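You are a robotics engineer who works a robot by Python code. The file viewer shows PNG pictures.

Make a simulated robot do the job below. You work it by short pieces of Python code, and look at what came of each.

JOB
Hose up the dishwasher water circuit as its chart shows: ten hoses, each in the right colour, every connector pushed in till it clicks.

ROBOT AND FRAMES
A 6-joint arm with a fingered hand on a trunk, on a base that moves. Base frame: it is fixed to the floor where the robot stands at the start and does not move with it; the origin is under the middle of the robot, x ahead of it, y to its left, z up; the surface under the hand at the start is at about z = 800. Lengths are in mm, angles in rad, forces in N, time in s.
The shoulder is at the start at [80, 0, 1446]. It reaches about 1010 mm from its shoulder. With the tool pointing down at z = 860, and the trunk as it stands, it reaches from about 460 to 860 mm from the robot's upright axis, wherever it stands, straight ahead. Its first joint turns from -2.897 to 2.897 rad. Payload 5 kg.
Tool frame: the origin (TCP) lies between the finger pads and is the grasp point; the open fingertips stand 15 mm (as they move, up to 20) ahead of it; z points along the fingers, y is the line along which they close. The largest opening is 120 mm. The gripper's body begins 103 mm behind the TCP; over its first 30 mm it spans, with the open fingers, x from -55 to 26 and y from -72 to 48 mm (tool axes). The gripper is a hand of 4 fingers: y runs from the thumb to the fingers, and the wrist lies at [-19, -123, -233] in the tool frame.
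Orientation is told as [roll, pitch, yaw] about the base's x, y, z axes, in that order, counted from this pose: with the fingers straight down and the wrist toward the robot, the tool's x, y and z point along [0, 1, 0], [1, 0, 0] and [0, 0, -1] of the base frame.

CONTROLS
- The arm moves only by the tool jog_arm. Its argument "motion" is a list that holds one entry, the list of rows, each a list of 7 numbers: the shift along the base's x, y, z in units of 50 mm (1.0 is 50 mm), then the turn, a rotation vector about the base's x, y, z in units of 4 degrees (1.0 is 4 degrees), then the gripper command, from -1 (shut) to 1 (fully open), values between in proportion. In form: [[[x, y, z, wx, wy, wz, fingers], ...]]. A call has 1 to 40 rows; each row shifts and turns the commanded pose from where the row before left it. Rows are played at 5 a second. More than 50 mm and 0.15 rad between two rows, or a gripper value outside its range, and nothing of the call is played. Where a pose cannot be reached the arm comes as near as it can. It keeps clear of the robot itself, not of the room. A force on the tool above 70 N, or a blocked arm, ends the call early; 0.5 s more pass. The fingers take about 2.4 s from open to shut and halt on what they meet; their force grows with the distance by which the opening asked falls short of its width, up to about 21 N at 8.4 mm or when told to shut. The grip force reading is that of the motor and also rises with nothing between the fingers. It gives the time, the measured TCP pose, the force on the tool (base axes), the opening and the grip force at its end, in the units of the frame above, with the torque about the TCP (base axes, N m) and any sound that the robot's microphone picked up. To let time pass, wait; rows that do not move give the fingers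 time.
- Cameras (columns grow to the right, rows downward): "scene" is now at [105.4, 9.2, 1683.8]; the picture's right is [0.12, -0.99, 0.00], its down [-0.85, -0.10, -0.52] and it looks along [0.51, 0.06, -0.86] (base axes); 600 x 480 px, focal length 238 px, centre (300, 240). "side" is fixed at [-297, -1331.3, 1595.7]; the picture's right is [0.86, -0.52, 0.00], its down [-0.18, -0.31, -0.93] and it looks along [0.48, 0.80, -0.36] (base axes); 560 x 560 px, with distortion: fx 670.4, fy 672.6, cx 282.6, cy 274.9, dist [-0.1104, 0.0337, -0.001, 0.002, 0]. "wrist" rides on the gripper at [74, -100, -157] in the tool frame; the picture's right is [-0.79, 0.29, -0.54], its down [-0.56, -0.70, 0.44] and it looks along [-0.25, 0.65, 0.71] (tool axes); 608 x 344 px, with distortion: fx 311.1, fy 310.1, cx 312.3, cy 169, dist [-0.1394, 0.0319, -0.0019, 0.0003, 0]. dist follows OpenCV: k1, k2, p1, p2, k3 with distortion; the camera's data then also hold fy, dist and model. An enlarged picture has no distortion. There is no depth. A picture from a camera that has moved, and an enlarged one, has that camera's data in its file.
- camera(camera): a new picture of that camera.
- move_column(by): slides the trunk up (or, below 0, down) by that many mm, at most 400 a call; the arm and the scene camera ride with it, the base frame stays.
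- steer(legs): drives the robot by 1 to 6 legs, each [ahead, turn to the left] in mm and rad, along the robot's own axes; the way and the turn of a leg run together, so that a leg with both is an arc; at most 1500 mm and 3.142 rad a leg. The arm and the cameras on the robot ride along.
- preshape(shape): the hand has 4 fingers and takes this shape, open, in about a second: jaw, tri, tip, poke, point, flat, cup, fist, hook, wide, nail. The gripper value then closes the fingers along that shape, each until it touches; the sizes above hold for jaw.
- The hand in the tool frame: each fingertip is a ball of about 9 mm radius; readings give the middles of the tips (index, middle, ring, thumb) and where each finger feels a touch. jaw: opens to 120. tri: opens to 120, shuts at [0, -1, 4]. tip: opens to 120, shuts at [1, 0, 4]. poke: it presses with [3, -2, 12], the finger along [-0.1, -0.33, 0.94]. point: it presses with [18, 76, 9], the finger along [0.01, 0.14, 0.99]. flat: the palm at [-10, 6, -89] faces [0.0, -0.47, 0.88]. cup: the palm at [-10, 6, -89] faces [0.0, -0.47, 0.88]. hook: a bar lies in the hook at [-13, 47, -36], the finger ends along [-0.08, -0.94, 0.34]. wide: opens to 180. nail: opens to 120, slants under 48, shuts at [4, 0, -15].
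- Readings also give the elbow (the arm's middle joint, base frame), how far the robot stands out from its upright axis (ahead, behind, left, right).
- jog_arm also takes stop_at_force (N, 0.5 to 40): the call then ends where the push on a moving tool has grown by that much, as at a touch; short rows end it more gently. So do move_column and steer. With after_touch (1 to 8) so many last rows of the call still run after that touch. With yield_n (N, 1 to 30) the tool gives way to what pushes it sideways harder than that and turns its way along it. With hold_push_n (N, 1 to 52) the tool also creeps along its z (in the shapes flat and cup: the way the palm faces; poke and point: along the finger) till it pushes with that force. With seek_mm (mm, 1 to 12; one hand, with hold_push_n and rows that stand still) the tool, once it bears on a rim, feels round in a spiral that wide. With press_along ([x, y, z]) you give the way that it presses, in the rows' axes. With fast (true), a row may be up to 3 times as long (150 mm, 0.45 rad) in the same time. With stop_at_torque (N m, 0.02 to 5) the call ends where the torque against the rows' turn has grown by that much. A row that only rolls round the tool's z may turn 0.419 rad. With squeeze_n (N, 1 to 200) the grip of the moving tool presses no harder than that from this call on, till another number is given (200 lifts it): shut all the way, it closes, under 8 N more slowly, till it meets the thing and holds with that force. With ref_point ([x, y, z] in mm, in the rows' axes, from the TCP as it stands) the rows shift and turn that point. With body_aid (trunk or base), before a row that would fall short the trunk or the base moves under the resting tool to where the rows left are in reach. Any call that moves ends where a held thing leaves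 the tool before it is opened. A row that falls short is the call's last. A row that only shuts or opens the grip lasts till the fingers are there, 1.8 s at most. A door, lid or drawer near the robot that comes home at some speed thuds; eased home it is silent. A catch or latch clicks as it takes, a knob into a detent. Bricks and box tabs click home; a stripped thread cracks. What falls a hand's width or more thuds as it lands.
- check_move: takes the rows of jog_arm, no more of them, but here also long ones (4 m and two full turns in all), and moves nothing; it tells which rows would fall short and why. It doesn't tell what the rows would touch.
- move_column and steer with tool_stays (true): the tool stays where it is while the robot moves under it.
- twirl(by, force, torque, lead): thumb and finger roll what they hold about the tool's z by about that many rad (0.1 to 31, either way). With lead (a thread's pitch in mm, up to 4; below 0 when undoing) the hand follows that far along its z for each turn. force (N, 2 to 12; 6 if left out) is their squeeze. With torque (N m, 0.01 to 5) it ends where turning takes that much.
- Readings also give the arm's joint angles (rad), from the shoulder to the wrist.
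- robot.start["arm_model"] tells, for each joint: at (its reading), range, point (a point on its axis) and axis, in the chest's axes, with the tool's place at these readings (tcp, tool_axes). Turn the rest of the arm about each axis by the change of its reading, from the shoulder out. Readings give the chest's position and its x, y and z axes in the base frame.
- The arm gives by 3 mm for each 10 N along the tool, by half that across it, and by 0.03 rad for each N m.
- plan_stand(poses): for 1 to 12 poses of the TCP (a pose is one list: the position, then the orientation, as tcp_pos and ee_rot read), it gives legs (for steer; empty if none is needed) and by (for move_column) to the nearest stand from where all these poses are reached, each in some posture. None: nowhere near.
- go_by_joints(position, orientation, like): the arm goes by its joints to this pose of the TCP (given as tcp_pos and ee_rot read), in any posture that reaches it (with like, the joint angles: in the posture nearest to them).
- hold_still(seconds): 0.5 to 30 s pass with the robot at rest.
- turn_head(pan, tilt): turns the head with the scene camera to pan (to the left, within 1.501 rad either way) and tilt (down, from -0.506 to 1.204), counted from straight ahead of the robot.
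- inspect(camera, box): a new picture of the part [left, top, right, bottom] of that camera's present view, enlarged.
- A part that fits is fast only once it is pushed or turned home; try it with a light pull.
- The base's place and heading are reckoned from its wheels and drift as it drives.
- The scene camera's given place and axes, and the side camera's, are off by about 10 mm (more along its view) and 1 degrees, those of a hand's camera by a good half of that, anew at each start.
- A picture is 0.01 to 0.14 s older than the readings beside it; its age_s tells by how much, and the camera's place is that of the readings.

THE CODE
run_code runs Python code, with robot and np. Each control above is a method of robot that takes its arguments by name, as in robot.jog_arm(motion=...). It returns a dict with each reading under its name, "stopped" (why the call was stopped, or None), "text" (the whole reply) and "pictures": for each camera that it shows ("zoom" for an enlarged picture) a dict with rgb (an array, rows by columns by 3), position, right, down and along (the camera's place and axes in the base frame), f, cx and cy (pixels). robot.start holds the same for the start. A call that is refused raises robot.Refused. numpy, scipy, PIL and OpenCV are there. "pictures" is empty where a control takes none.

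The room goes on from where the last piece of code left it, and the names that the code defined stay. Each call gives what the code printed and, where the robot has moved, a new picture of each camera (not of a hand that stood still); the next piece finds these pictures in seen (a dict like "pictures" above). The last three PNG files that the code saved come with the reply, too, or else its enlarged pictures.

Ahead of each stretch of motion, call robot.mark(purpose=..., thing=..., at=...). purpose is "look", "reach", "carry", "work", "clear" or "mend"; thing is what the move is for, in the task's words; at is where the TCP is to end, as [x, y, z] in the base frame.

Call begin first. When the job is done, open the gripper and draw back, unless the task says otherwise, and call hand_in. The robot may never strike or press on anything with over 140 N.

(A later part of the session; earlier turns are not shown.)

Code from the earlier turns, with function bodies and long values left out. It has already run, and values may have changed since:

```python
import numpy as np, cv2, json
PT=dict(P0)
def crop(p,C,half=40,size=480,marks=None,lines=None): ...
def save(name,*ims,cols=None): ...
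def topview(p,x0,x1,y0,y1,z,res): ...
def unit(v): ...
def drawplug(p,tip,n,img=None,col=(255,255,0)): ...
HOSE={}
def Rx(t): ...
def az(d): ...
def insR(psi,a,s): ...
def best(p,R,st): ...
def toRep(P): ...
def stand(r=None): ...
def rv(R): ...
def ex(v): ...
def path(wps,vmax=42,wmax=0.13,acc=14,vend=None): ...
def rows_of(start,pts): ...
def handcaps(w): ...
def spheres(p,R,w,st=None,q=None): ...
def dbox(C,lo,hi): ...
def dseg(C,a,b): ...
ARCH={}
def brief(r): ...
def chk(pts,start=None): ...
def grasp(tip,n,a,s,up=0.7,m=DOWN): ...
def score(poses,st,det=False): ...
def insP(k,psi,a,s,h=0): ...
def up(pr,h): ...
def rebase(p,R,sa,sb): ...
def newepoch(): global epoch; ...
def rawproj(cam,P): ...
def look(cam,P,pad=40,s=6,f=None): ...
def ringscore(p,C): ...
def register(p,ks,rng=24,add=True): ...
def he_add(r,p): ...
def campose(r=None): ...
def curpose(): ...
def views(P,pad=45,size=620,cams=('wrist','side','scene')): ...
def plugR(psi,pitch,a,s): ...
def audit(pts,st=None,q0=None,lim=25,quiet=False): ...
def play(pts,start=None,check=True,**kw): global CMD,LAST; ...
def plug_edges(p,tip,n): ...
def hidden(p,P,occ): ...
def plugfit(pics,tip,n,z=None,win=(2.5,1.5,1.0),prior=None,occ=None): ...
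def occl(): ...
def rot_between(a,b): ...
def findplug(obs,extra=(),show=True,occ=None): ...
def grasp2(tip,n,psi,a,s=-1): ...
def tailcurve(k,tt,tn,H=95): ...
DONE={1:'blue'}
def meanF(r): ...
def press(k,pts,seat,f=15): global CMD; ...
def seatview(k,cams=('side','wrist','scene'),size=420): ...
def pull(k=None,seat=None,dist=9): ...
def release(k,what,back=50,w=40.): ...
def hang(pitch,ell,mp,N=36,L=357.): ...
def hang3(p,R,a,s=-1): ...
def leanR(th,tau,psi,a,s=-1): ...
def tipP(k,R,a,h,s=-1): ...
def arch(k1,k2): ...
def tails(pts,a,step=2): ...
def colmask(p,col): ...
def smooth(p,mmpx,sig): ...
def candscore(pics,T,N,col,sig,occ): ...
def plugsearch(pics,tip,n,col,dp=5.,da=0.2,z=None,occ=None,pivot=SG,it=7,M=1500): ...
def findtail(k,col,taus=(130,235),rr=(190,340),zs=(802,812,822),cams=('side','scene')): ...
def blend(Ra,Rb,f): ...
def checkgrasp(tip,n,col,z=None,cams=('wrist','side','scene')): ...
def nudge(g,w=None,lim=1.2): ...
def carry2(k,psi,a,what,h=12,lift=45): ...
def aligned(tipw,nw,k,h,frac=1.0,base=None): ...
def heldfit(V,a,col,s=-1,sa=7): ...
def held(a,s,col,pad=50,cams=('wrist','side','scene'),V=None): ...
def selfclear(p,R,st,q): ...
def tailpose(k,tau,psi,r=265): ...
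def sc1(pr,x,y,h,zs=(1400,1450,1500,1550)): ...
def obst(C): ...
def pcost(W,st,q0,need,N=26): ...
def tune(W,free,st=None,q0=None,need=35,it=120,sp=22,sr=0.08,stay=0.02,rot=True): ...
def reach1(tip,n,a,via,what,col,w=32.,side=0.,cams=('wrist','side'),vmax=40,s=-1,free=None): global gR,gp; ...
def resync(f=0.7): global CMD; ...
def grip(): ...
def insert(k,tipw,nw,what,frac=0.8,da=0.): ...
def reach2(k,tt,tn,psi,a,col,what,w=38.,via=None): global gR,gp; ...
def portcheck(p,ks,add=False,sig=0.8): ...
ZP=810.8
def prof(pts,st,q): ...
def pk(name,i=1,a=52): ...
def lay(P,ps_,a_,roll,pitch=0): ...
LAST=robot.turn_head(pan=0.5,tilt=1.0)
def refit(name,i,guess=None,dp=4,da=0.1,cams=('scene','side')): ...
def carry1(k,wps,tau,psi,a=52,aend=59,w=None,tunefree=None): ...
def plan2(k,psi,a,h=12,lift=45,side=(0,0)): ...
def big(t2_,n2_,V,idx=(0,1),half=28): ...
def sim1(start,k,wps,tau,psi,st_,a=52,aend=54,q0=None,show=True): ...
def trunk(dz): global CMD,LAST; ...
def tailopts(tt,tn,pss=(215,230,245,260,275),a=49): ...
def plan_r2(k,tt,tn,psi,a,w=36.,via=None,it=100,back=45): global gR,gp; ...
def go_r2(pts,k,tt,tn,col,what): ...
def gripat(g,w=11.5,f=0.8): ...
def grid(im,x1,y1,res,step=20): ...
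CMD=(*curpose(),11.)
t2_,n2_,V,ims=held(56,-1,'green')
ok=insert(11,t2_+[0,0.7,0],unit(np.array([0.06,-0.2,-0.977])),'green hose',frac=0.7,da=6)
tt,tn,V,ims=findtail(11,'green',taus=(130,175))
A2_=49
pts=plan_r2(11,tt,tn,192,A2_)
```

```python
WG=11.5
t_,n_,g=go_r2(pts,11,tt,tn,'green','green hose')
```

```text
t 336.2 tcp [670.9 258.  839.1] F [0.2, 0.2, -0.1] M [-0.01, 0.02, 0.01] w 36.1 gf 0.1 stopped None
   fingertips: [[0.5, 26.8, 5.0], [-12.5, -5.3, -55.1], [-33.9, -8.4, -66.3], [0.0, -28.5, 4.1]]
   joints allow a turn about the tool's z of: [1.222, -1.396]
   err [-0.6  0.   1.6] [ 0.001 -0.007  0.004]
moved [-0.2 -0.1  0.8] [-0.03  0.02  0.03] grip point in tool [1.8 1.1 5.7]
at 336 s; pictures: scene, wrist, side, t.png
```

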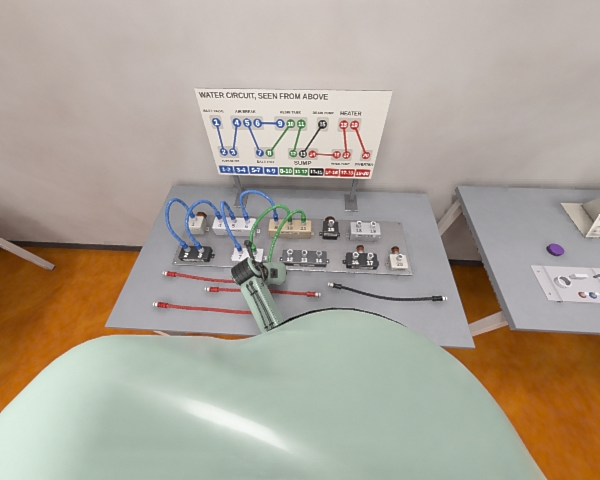

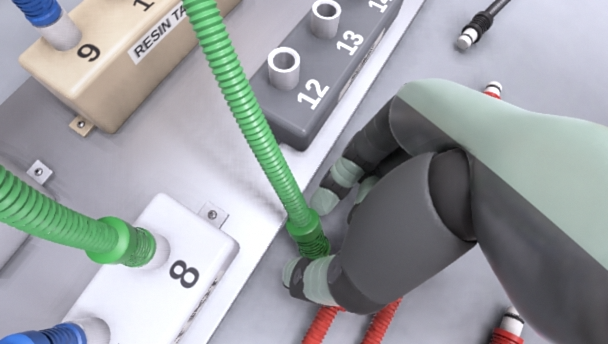

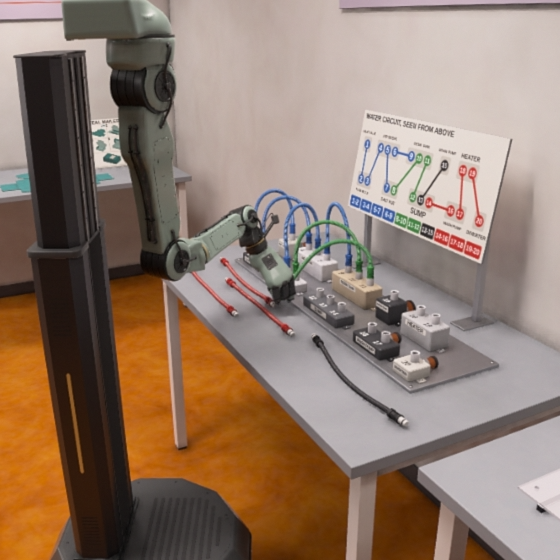

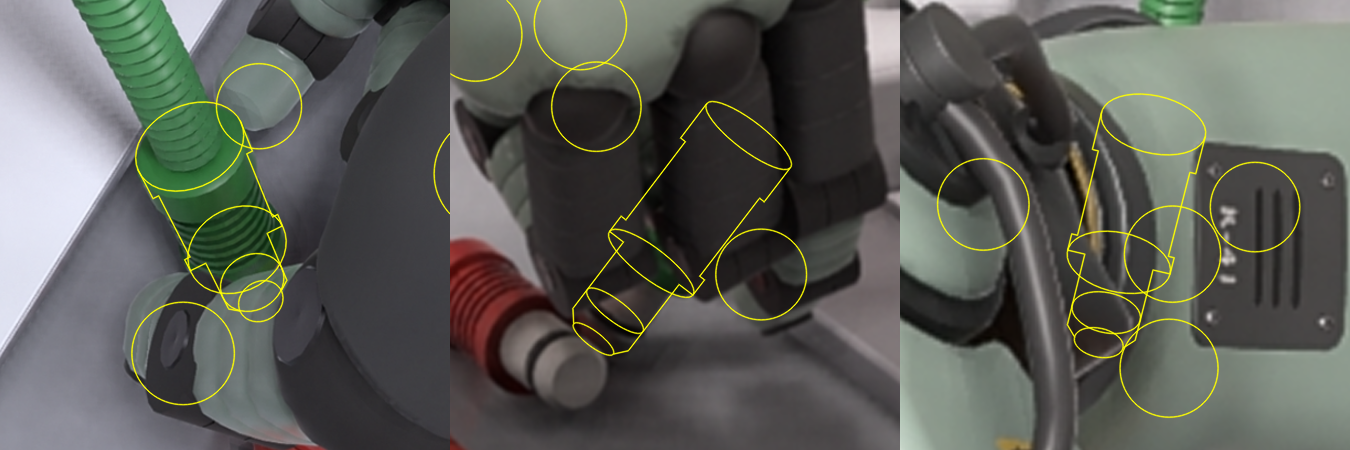

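```python
gripat(g,f=0.7)
if LAST['grip_force']>5 and LAST['gripper_width']>12.5:
    WG=8.4 if LAST['grip_force']<8 else 11.5
    carry2(12,226,A2_,'green hose',lift=58)
    t2_,n2_,V,ims=held(A2_,-1,'green'); save('t.png',*ims); print((t2_-PT[12]).round(1))
```

```text
t 337.0 tcp [673.  254.9 837.1] F [0.1, 0.0, 0.6] M [0.02, 0.02, -0.01] w 15.1 gf 7.9 stopped None
   fingertips: [[1.8, 16.8, 6.2], [-12.7, -3.7, -55.0], [-33.9, -8.4, -66.3], [0.5, -19.5, 3.5]]
   touch: [[1.0, 9.0, 4.2], -, -, [-0.3, -11.6, 4.7]]
   joints allow a turn about the tool's z of: [1.222, -1.222]
   err [ 0.2 -0.5  0.5] [ 0.    -0.003  0.002]
shear [ 1.3 36.3  2.7]
rows 14 min margin 0.46 at 1 max dq 0.13 q end [-0.56 -0.2   1.87 -0.03 -0.65  1.12]
{'table': (26.6, 'index', 0), 'board': (23.9, 'index', 0), 'blk12': (28.7, 'index', 0)}
t 340.1 tcp [740.4 163.1 917.6] F [-0.6, -0.6, 0.3] M [-0.04, -0.02, -0.02] w 16.2 gf 19.6 stopped None
   fingertips: [[2.2, 15.3, 3.6], [-10.4, -3.1, -68.9], [-34.6, -5.0, -77.5], [-0.1, -17.4, 3.1]]
   touch: [[0.8, 8.9, 2.6], -, -, [-0.8, -10.3, 2.8]]
   joints allow a turn about the tool's z of: [2.269, -0.175]
   err [-0.9  0.7  0.6] [ 0.001  0.003 -0.003]
cands [(np.float64(40.1), [0.0, 0.0, 0.0]), (np.float64(39.8), [0.1, 0.1, -0.1]), (np.float64(37.8), [3.8, 5.5, 2.1]), (np.float64(24.8), [-1.5, -2.1, 0.5])]
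plug in tool [-29.3  -0.2  25.9] [-0.781 -0.023  0.624] a=51.4 grip pt [-0.4  0.6  2.8] world [741.1 163.2 879. ] [-0.049 -0.013 -0.999]
[-3.1 -1.1 13.1]
at 340 s; pictures: scene, wrist, side, t.png
```

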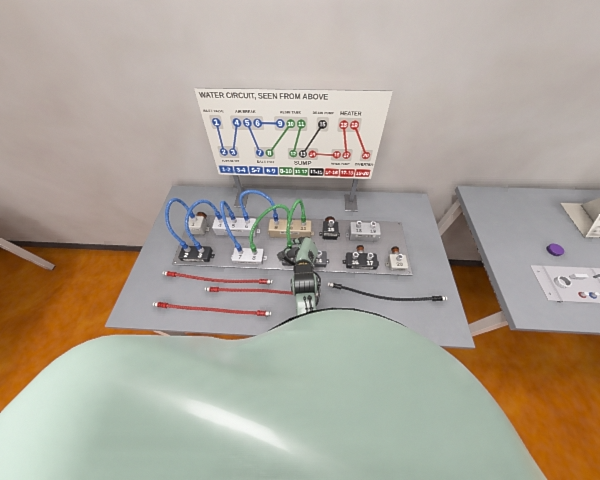

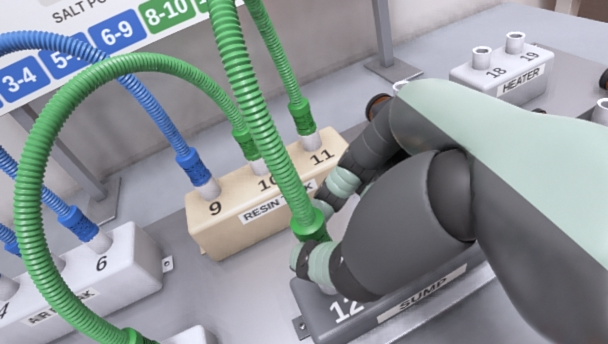

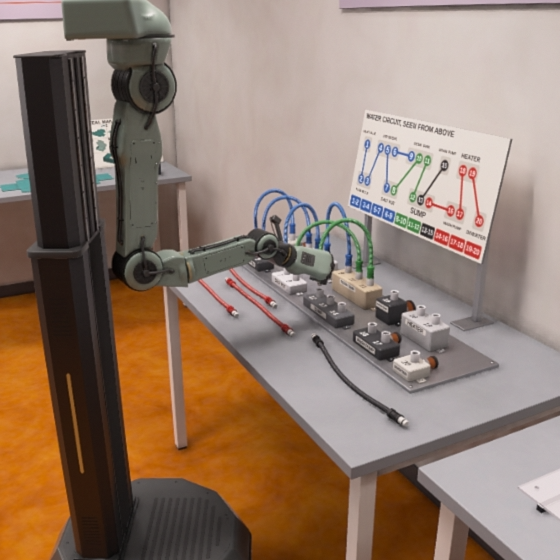

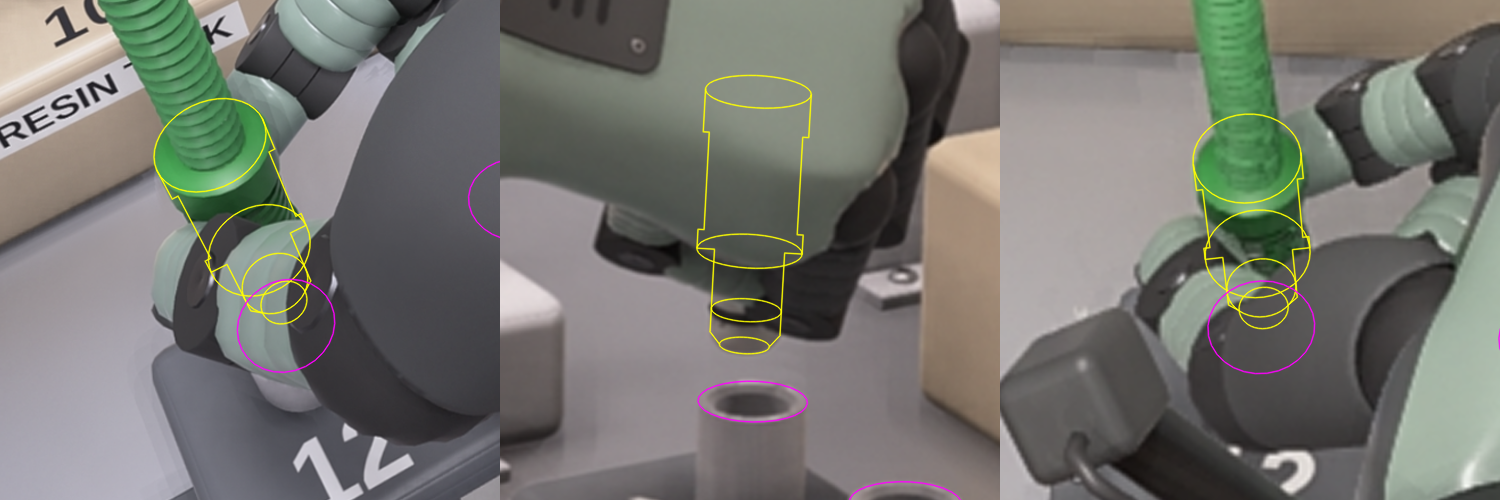

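```python
ok=insert(12,t2_+[0.5,0,0],n2_,'green hose'); print(ok)
if ok:
    DONE[12]='green'; w1=release(12,'green hose'); ARCH['11-12']=arch(11,12)
    G=np.array([[430,-480,800],[430,750,800],[800,-480,800],[800,750,800]],float)
    ps=look('scene',G,10,s=5); save('t.png',topview(ps,450,800,-500,750,810,.8))
```

```text
rows 8 min margin 0.71 at 0 max dq 0.05 q end [-0.56 -0.21  1.73 -0.03 -0.47  1.13]
{'ports': (3.0, 'thumb', 7)}
t 341.9 tcp [742.  162.9 896.9] F [-0.9, -0.1, 4.0] M [0.0, 0.03, -0.02] w 16.3 gf 18.5 stopped None
   fingertips: [[2.2, 15.3, 3.6], [-10.4, -3.1, -68.9], [-34.6, -5.0, -77.5], [-0.1, -17.4, 3.1]]
   touch: [[0.9, 8.7, 3.4], -, -, [0.0, -9.9, 1.8]]
   joints allow a turn about the tool's z of: [2.443, -0.175]
   err [-0.2 -0.5  1.4] [ 0.004 -0.001 -0.002]
t 345.1 tcp [743.2 162.4 883.4] F [-2.6, -1.0, 3.4] M [-0.03, 0.05, -0.04] w 16.4 gf 21.2 stopped stopped in row 14: the force on the tool changed by as much as was asked; the commanded pose now lies on the row's line, as far along as the tool got
   fingertips: [[3.3, 15.4, 4.1], [-10.4, -3.1, -68.9], [-34.6, -5.0, -77.5], [2.2, -17.3, 3.5]]
   touch: [[3.0, 8.5, 4.1], -, -, [1.9, -9.7, 3.0]]
   joints allow a turn about the tool's z of: [2.443, 0.0]
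   heard: snap
   stopped in row 14: the force on the tool changed by as much as was asked; the commanded pose now lies on the row's line, as far along as the tool got
t 346.8 tcp [742.7 163.  883.9] F [-1.4, -0.2, -4.9] M [-0.01, 0.03, -0.01] w 16.0 gf 21.6 stopped stopped in row 6: the force on the tool changed by as much as was asked; the commanded pose now lies on the row's line, as far along as the tool got
   fingertips: [[2.5, 15.3, 5.1], [-10.4, -3.1, -68.9], [-34.6, -5.0, -77.5], [1.3, -17.5, 3.2]]
   touch: [[3.3, 8.7, 3.0], -, -, [-0.4, -10.3, 1.4]]
   joints allow a turn about the tool's z of: [2.443, 0.0]
   stopped in row 6: the force on the tool changed by as much as was asked; the commanded pose now lies on the row's line, as far along as the tool got
pull holds rise 0.2
True
t 348.9 tcp [741.5 163.3 884.5] F [-0.7, 0.4, 1.4] M [0.0, 0.01, 0.01] w 39.8 gf 0.0 stopped None
   mean force: [-0.16, 0.09, -1.32]
   fingertips: [[-0.3, 28.7, 4.7], [-11.4, -3.9, -56.9], [-33.1, -8.2, -66.1], [0.6, -30.2, 2.4]]
   joints allow a turn about the tool's z of: [2.443, 0.0]
   err [-0.4  0.6  0.3] [ 0.001 -0.003  0.001]
at 349 s; pictures: scene, wrist, side, t.png
```

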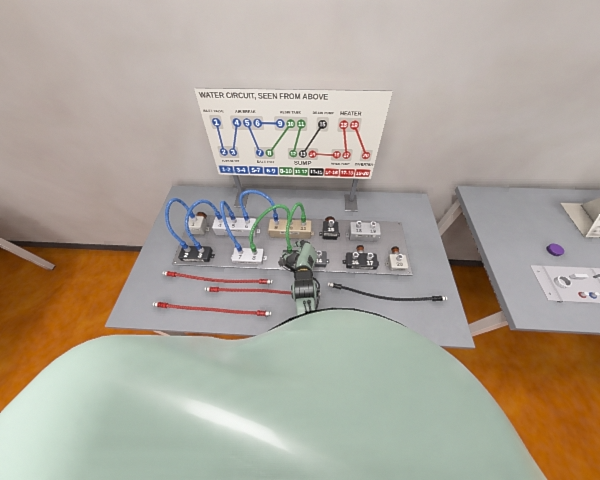

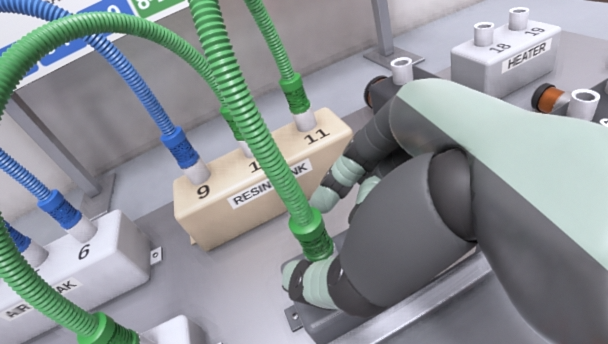

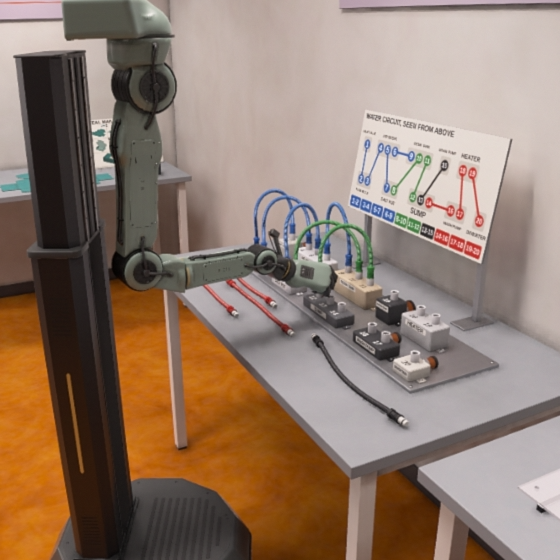

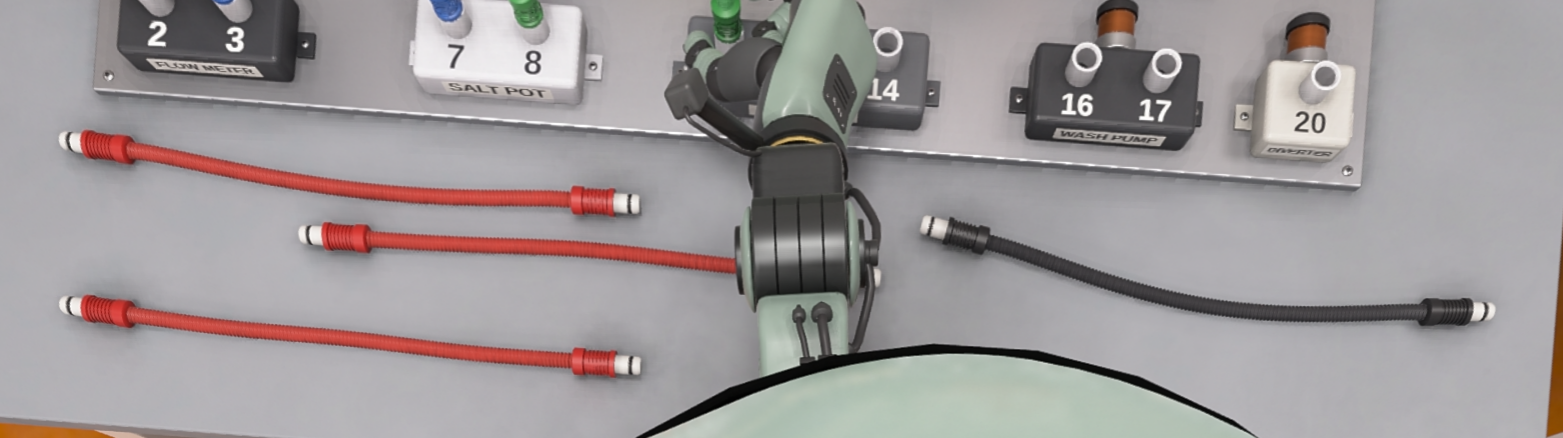

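```python
SG=36
ims=refit('K',1,guess=(np.array([551,-446,ZP]),az(271)),dp=4,da=.1); save('t.png',*ims)
tip,n=HOSE['K'][1]; gp,gR=grasp(tip,n,50,-1,up=1.0); gp=gp+gR[:,1]*0.7
c,R,_=CMD
W=[CMD,(c-R[:,2]*42+[0,0,8],R,38.),(np.array([650,-90,945.]),blend(R,gR,.5),32.),(np.array([565,-340,910.]),blend(R,gR,.95),31.),(gp+[0,0,40]-n*4,gR,31.),(gp,gR,31.)]
W=tune(W,[2,3],it=140); ptsR=path(W,vmax=40,vend=3.); audit(ptsR,lim=50); print([np.round(x[0]).tolist() for x in W])
wpsK=[((558,-395,858),20,90,271),((650,-305,940),52,98,262),((778,-198,998),68,127,252),((848,-92,1003),76,153,241)]
pts=sim1((gp,gR,8.4),15,wpsK,165,236,stand(),a=50,aend=56)
print([ (float(x[0]),x[2][4]) for x in prof(pts,stand(),best(gp,gR,stand())[1])[::3]])
```

```text
K 1 [ 550.3 -442.3  810.8] az 270.3 moved [-0.7  3.7 -0. ]
tune 68 -> 26 [[120.0, -46.0, 14.0], [0.0, 0.0, 0.0]]
rows 28 min margin 0.57 at 10 max dq 0.24 q end [ 0.55  0.12  1.38  0.48 -0.68 -1.57]
{'table': (1.9, 'thumb', 27), 'blk12': (34.3, 'thumb', 0), 'ports': (17.3, 'curl', 0), '11-12': (12.2, 'index', 0), 'column': (42.3, 'upper', 2)}
[[742.0, 163.0, 884.0], [719.0, 140.0, 919.0], [770.0, -136.0, 959.0], [565.0, -340.0, 910.0], [551.0, -400.0, 855.0], [551.0, -404.0, 815.0]]
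rows 31 min margin 0.52 at 12 max dq 0.12 q end [-0.04  0.22  1.35  1.03 -0.78 -0.04]
{'table': (5.1, 'thumb', 0), 'ports': (39.7, 'thumb', 30)}
0 [ 551. -404.  818.] tail [ 550. -224.  464.] board 92
3 [ 555. -399.  846.] tail [ 554. -196.  517.] board 91
6 [ 571. -381.  880.] tail [ 570. -158.  579.] board 80
9 [ 609. -343.  913.] tail [ 600. -104.  643.] board 54
12 [ 660. -297.  946.] tail [622. -48. 705.] board 34
15 [ 715. -254.  977.] tail [631. -11. 756.] board 28
18 [ 771. -205.  997.] tail [629.  12. 792.] board 41
21 [ 819. -145. 1002.] tail [620.  23. 809.] R2 34
24 [ 853.  -77. 1000.] tail [617.  37. 821.] R2 26
27 [864. -33. 963.] tail [615.  50. 797.] R2 26
30 [865. -18. 946.] tail [612.  53. 784.] R2 31
[(1.03, -0.72), (0.94, -1.06), (0.7, -1.31), (0.56, -1.45), (0.52, -1.48), (0.58, -1.43), (0.69, -1.31), (0.87, -1.13), (1.03, -0.94), (1.01, -0.82), (0.99, -0.78)]
at 349 s; pictures: t.png
```

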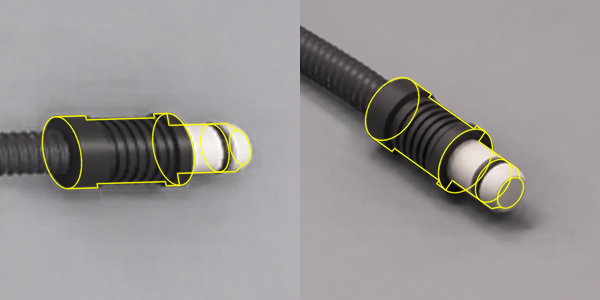

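```python
V=views(tip-n*28,pad=50,cams=('scene','side')); t2,n2=plugfit(V,tip+n*2.3,n,z=ZP,win=(1.2,.8)); print(t2,n2)
save('t.png',*[drawplug(crop(v,t2-n2*27,40,500),t2,n2) for v in V]); HOSE['K'][1]=(t2,n2)
tip,n=t2,n2; gp,gR=grasp(tip,n,50,-1,up=1.0); gp=gp+gR[:,1]*0.7
W=[CMD,(c-R[:,2]*38+[6,-4,8],insR(229,49,-1),38.),(np.array([722,55,945.]),insR(246,47,-1),34.),(np.array([610,-250,925.]),blend(insR(262,45,-1),gR,.7),31.),(gp+[0,0,40]-n*4,gR,31.),(gp,gR,31.)]
ptsR=path(W,vmax=40,vend=3.); audit(ptsR,lim=70); chk(ptsR)
```

```text
[ 550.16971583 -443.18377037  810.7862583 ] [ 4.00598597e-03 -9.99991974e-01  6.86860412e-05]
rows 26 min margin 0.54 at 9 max dq 0.34 q end [ 0.55  0.12  1.38  0.48 -0.68 -1.57]
{'table': (2.0, 'thumb', 25), 'board': (63.3, 'index', 25), 'blk12': (34.8, 'thumb', 0), 'ports': (17.7, 'curl', 0), '11-12': (12.6, 'thumb', 0), 'column': (55.8, 'upper', 1)}
every row is in reach
fingertips at the last pose, as now bent (base frame): [[567.0, -407.0, 812.0], [534.0, -376.0, 867.0], [530.0, -386.0, 888.0], [508.0, -405.0, 814.0]]
at 349 s; pictures: scene, wrist, side, t.png
```

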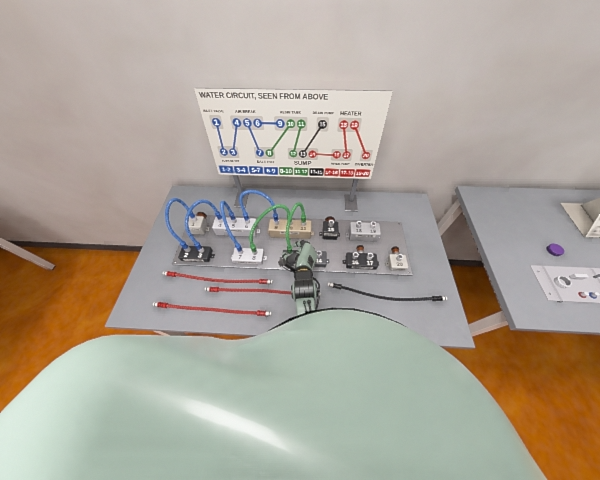

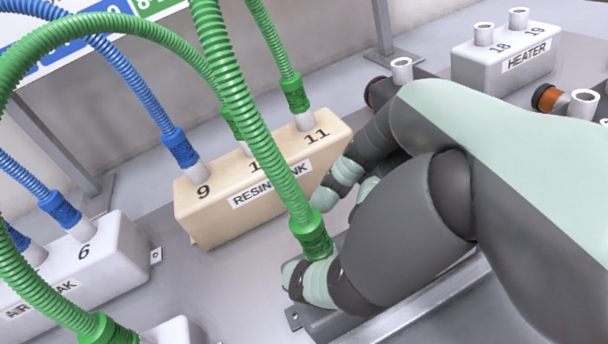

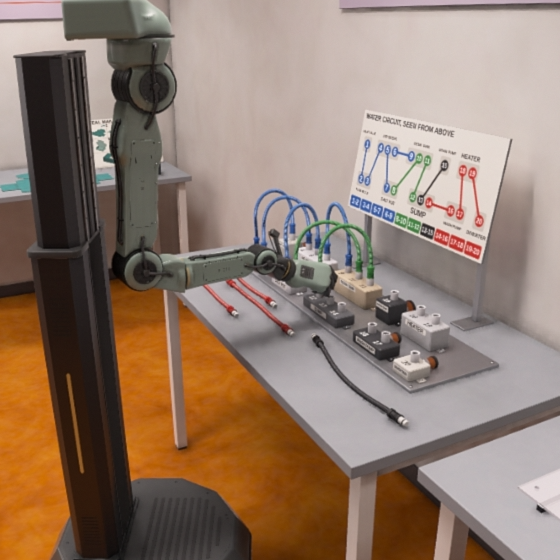

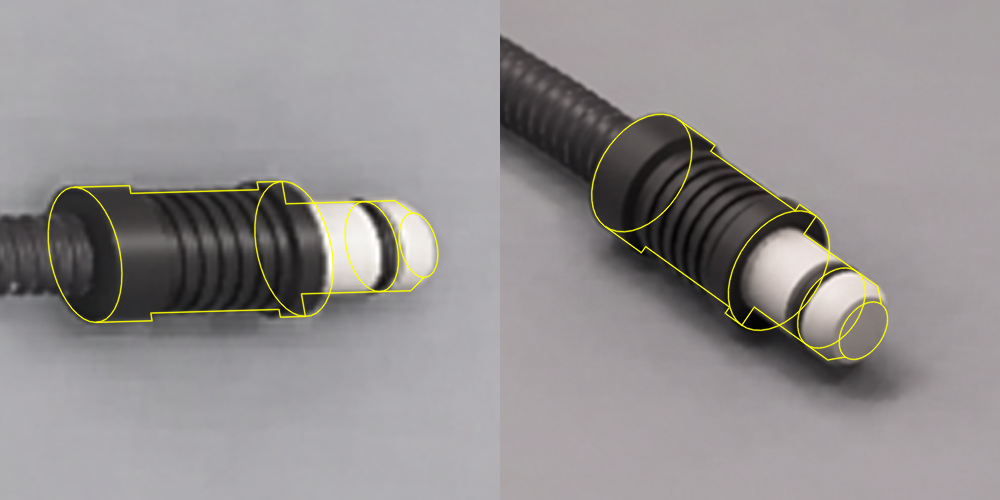

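```python
robot.mark(purpose='reach',thing='black hose',at=toRep(gp).round().tolist())
play(ptsR+[ptsR[-1]]); resync()
t_,n_,g=checkgrasp(tip,n,'black',z=ZP,cams=('wrist','side'))
```

```text
t 354.6 tcp [ 550.1 -404.7  815.5] F [0.2, -0.1, 0.9] M [0.0, 0.02, 0.01] w 32.9 gf 0.1 stopped None
   fingertips: [[0.7, 24.8, 4.8], [-12.1, -4.2, -55.0], [-33.2, -7.8, -64.7], [0.1, -25.6, 3.5]]
   joints allow a turn about the tool's z of: [0.524, -2.618]
   err [0.3 0.1 1. ] [0.001 0.003 0.002]
moved [-0.9  0.7  0. ] [-0.05  0.    0.  ] grip point in tool [ 1.7 -0.2  5.2]
at 355 s; pictures: scene, wrist, side, t.png
```

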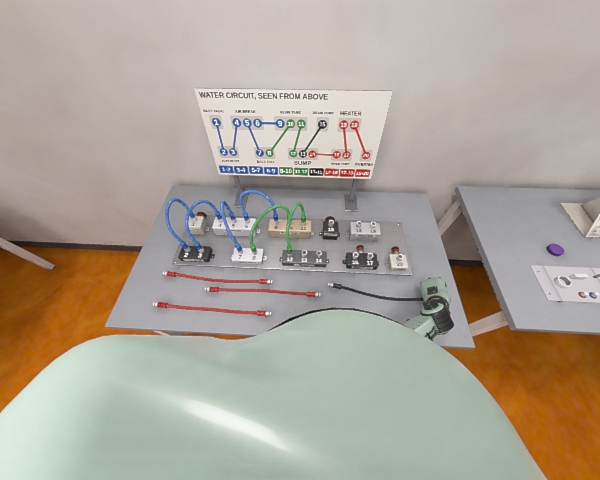

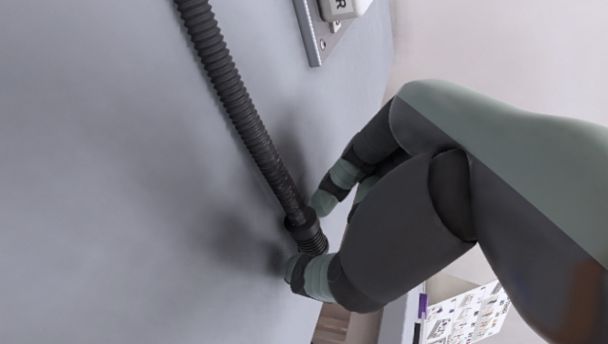

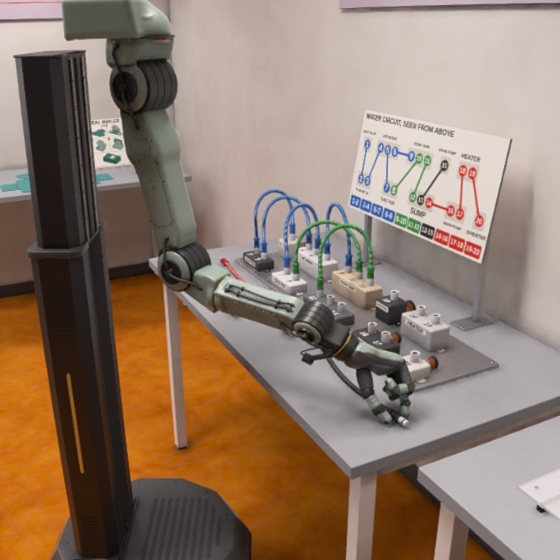

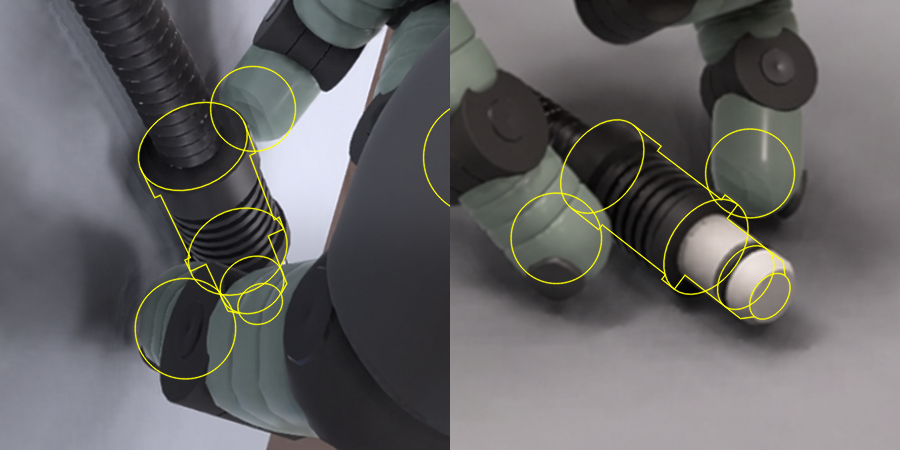

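```python
WG=11.5
Rn=ex(n*np.radians(1.5))@CMD[1]
play([(CMD[0]+[0,0,-2.2],Rn,WG)]*2,check=False); ft=np.array(LAST['fingertips']); print('shear',(ft[0]-ft[3]).round(1))
```

```text
t 355.5 tcp [ 552.2 -404.2  815.4] F [1.0, 0.5, 2.1] M [-0.04, -0.05, 0.02] w 15.8 gf 13.1 stopped None
   fingertips: [[0.6, 17.8, 6.1], [-12.1, -4.2, -55.0], [-33.2, -7.8, -64.7], [-0.2, -17.9, 2.7]]
   touch: [[4.1, 17.7, 13.2], -, -, [0.1, -9.7, 5.5]]
   joints allow a turn about the tool's z of: [0.524, -2.443]
   err [ 0.5 -0.1  1.8] [-0.002  0.002  0.001]
shear [ 0.8 35.7  3.4]
at 355 s; pictures: scene, wrist, side
```

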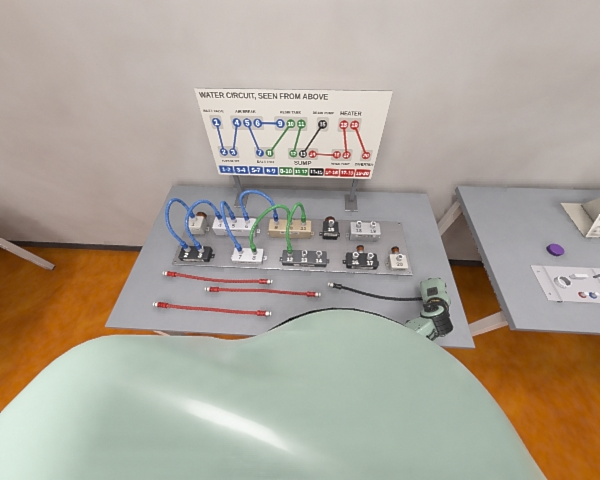

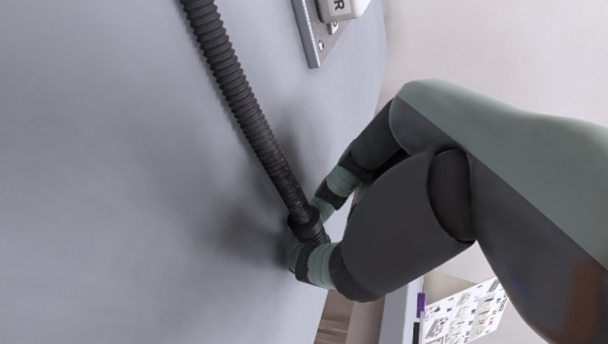

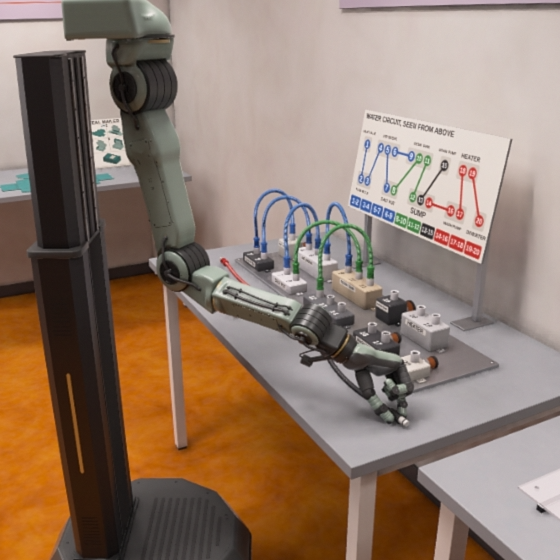

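```python
WG=8.4
pts=carry1(15,wpsK,167,236,a=50,aend=56)
robot.mark(purpose='carry',thing='black hose connector to port 15',at=toRep(pts[-1][0]).round().tolist())
play(pts+[pts[-1]]); resync()
t2_,n2_,V,ims=held(56,-1,'black'); print((t2_-PT[15]).round(1)); big(t2_,n2_,V,idx=(0,1,2))
```

```text
rows 31 min margin 0.52 at 12 max dq 0.12 q end [-0.04  0.22  1.34  1.04 -0.78 -0.04]
{'table': (3.4, 'thumb', 0), 'ports': (39.7, 'thumb', 30)}
0 [ 551. -404.  817.] tail [ 550. -225.  462.] board 92
3 [ 555. -399.  846.] tail [ 554. -196.  516.] board 91
6 [ 571. -381.  880.] tail [ 571. -157.  580.] board 80
9 [ 609. -343.  913.] tail [ 600. -104.  643.] board 54
12 [ 659. -297.  946.] tail [622. -49. 705.] board 34
15 [ 715. -254.  977.] tail [631. -11. 756.] board 28
18 [ 771. -205.  997.] tail [629.  12. 792.] board 41
21 [ 819. -146. 1002.] tail [620.  23. 809.] R2 34
24 [ 853.  -77. 1000.] tail [617.  36. 821.] R2 26
27 [864. -33. 963.] tail [613.  46. 797.] R2 25
30 [865. -18. 946.] tail [610.  44. 784.] R2 30
t 362.3 tcp [864.5 -16.9 946. ] F [0.4, 0.4, -0.6] M [-0.02, 0.0, -0.01] w 17.3 gf 9.2 stopped None
   fingertips: [[2.0, 16.1, 5.2], [-10.8, -2.4, -69.7], [-32.8, -4.8, -78.5], [0.1, -17.3, 2.9]]
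   touch: [[1.4, 10.2, 4.9], -, -, [0.9, -8.6, 3.1]]
   joints allow a turn about the tool's z of: [2.443, -1.047]
   err [-0.7  0.8  0.7] [-0.004 -0.005  0.003]
cands [(np.float64(31.8), [0.0, 0.0, 0.0]), (np.float64(28.5), [4.9, 1.2, 3.1]), (np.float64(27.2), [5.8, 1.2, 3.4]), (np.float64(21.6), [1.2, -2.4, -0.6])]
plug in tool [-29.3   0.7  23. ] [-0.842  0.005  0.54 ] a=57.3 grip pt [1.  0.5 3.6] world [870.4 -16.3 909.8] [ 0.098 -0.049 -0.994]
[-0.4 -0.3 15.9]
at 362 s; pictures: scene, wrist, side, t.png
```

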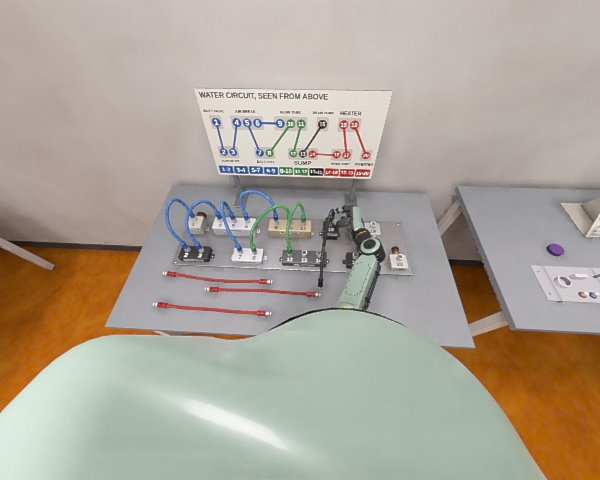

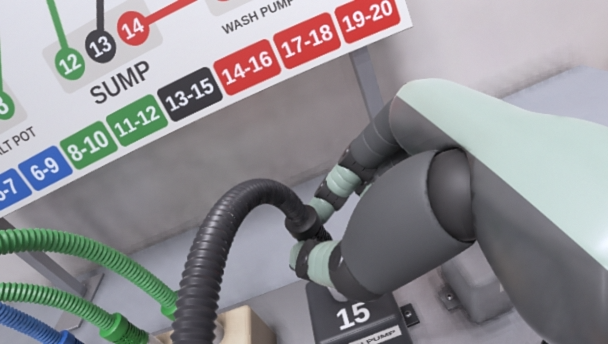

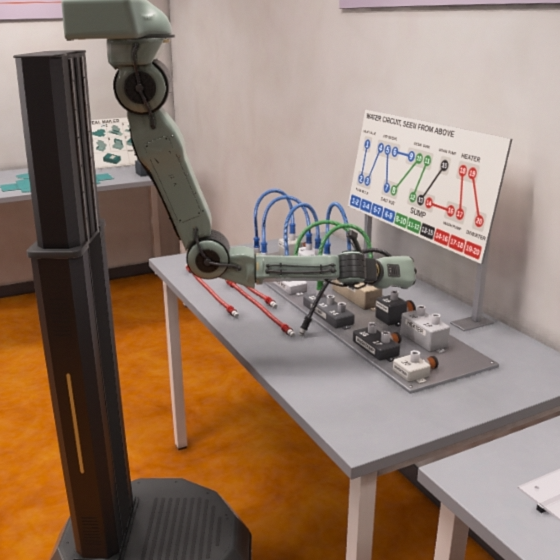

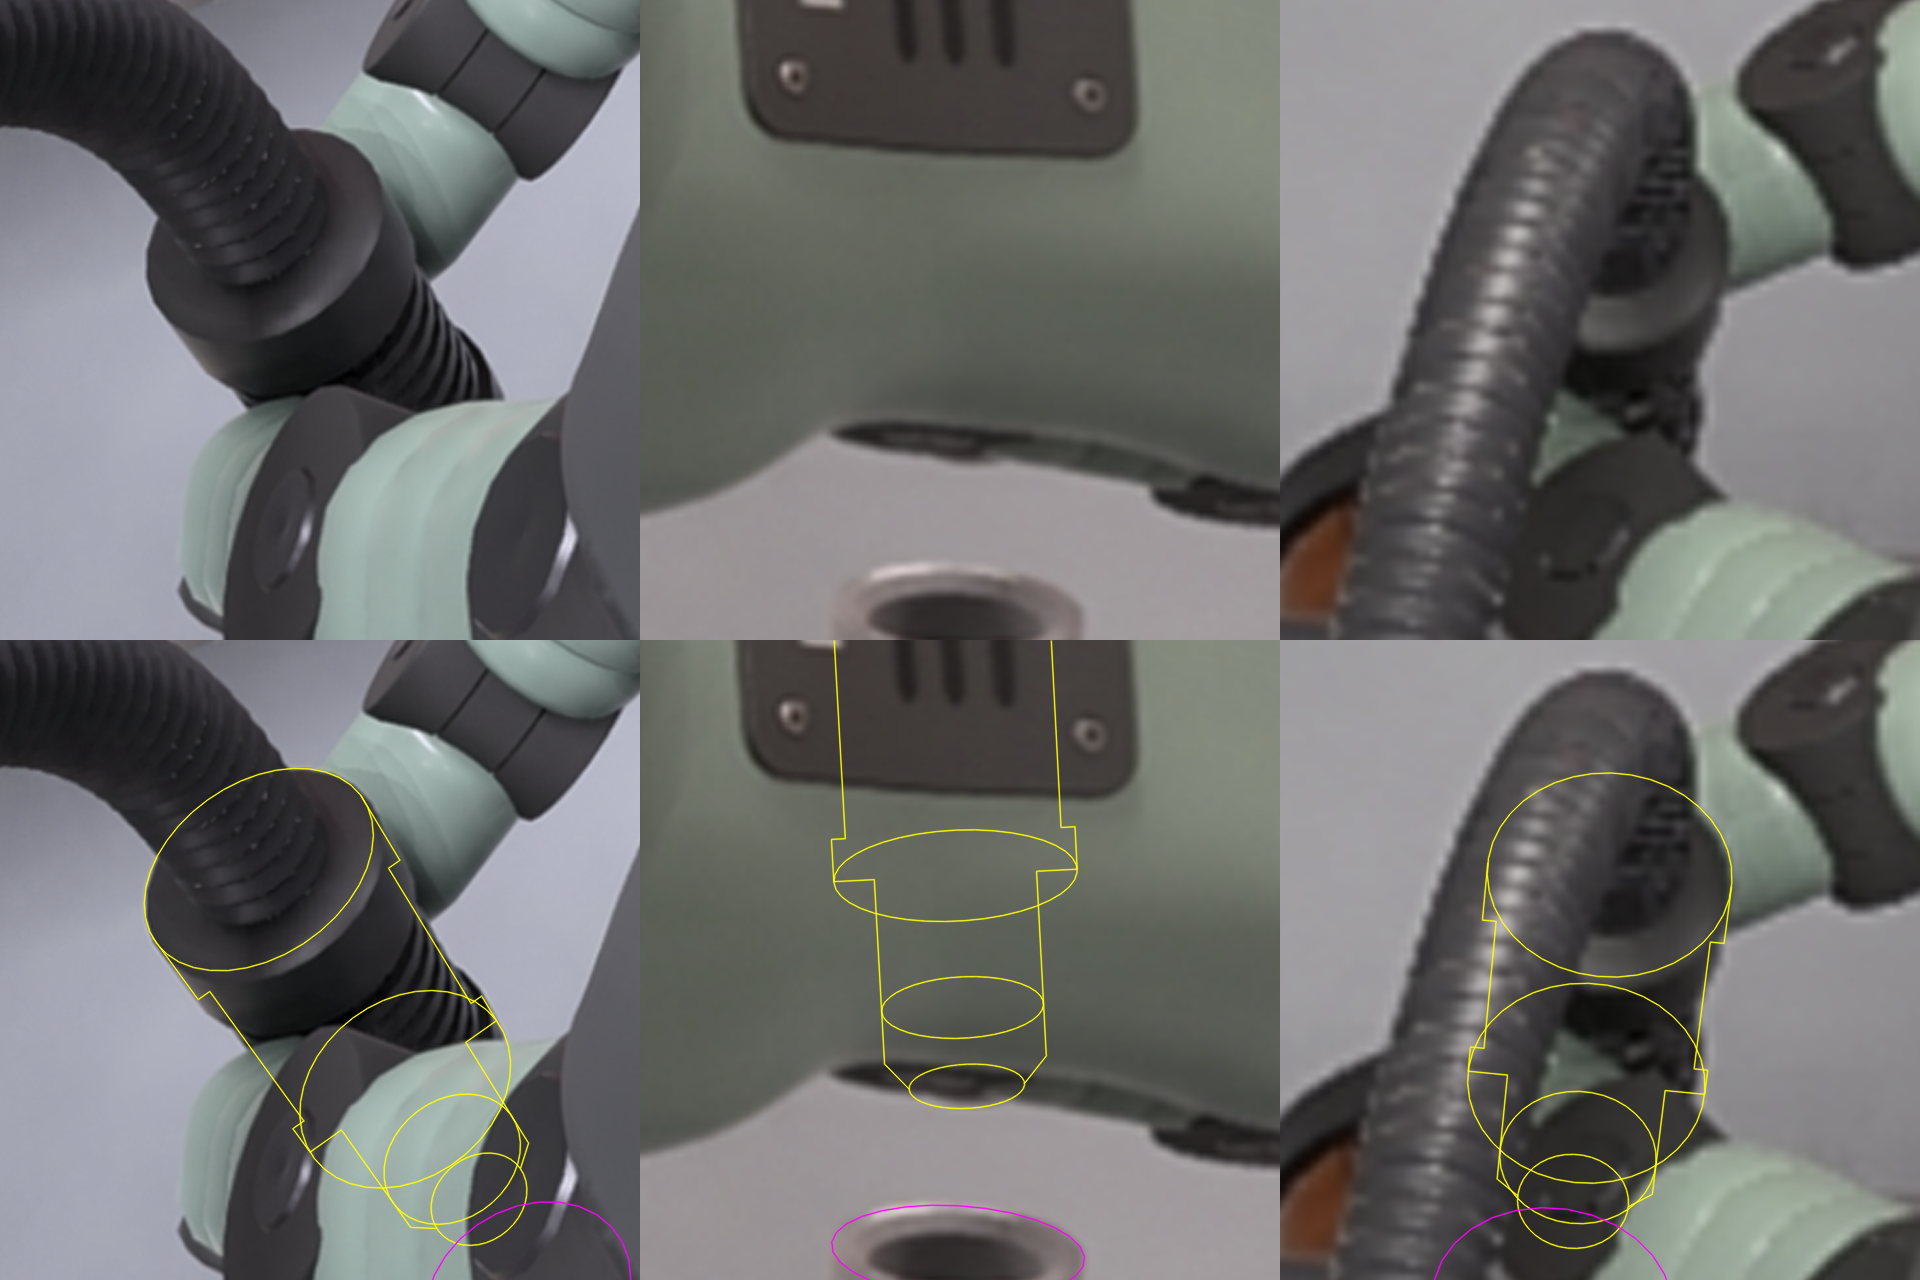

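```python
ok=insert(15,t2_+[0.6,-0.2,0.5],n2_,'black hose',frac=0.75,da=3); print(ok)
if ok:
    DONE[15]='black'; release(15,'black hose')
    tt,tn,V,ims=findtail(15,'black',taus=(150,190)); save('t.png',*ims)
    st=stand(); SG=37; A2_=49; tailopts(tt,tn,(185,200,215,230,245,260))
```

```text
rows 8 min margin 0.88 at 7 max dq 0.07 q end [-0.06  0.26  1.24  0.96 -0.77 -0.01]
{'ports': (1.0, 'index', 7)}
t 364.2 tcp [867.4 -17.3 922.6] F [-0.6, 1.0, 3.0] M [0.02, 0.01, -0.03] w 17.2 gf 16.7 stopped None
   fingertips: [[2.0, 16.1, 5.2], [-10.8, -2.4, -69.7], [-32.8, -4.8, -78.5], [0.9, -16.1, 3.1]]
   touch: [[1.6, 9.8, 4.5], -, -, [0.6, -9.8, 3.4]]
   joints allow a turn about the tool's z of: [2.269, -0.873]
   err [ 0.7 -0.5  1.1] [ 0.004 -0.007  0.003]
t 367.4 tcp [867.7 -17.8 909.9] F [0.1, 0.8, 3.0] M [0.0, -0.02, -0.02] w 16.5 gf 20.8 stopped stopped in row 13: the force on the tool changed by as much as was asked; the commanded pose now lies on the row's line, as far along as the tool got
   fingertips: [[2.0, 16.1, 5.2], [-10.8, -2.4, -69.7], [-32.8, -4.8, -78.5], [2.2, -15.4, 2.7]]
   touch: [[2.1, 9.2, 3.7], -, -, [2.5, -8.2, 3.0]]
   joints allow a turn about the tool's z of: [2.094, -0.873]
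   heard: snap
   stopped in row 13: the force on the tool changed by as much as was asked; the commanded pose now lies on the row's line, as far along as the tool got
t 369.2 tcp [866.2 -17.  911.7] F [0.6, 0.3, -6.2] M [-0.02, -0.02, 0.03] w 15.5 gf 21.3 stopped stopped in row 7: the force on the tool changed by as much as was asked; the commanded pose now lies on the row's line, as far along as the tool got
   fingertips: [[2.0, 16.1, 5.2], [-10.8, -2.4, -69.7], [-32.8, -4.8, -78.5], [-0.1, -16.0, 3.0]]
   touch: [[0.7, 11.6, 5.3], -, -, [0.5, -8.8, 3.0]]
   joints allow a turn about the tool's z of: [2.269, -0.873]
   stopped in row 7: the force on the tool changed by as much as was asked; the commanded pose now lies on the row's line, as far along as the tool got
pull holds rise 1.7
True
t 371.3 tcp [867.3 -16.4 914. ] F [0.5, -0.8, 0.6] M [0.02, -0.01, 0.03] w 38.4 gf 0.0 stopped None
   mean force: [0.34, -0.25, -0.97]
   fingertips: [[0.2, 29.4, 4.7], [-10.4, -4.6, -58.3], [-33.1, -9.0, -66.2], [-0.1, -29.6, 3.7]]
   joints allow a turn about the tool's z of: [2.269, -0.873]
   err [ 0.3 -0.4  1.6] [-0.001 -0.     0.001]
scores [70, 39, 37] tip [594.3  51.5 803. ] az 175 pitch 57 tau 166 r 285
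185 0.29 {'table': (22, 'index'), 'R2': (23, 'thumb')}
200 0.07 {'table': (18, 'index'), 'R2': (21, 'thumb')}
215 0.05 {'table': (15, 'index'), 'R2': (20, 'thumb')}
230 0.3 {'table': (12, 'index'), 'R2': (20, 'thumb')}
245 0.53 {'table': (11, 'index'), 'board': (30, 'index'), 'blk12': (28, 'index'), 'R2': (21, 'thumb')}
260 0.39 {'table': (8, 'curl'), 'board': (21, 'curl'), 'blk12': (15, 'index'), 'blk16': (22, 'palm'), 'R2': (21, 'thumb')}
at 371 s; pictures: scene, wrist, side, t.png
```

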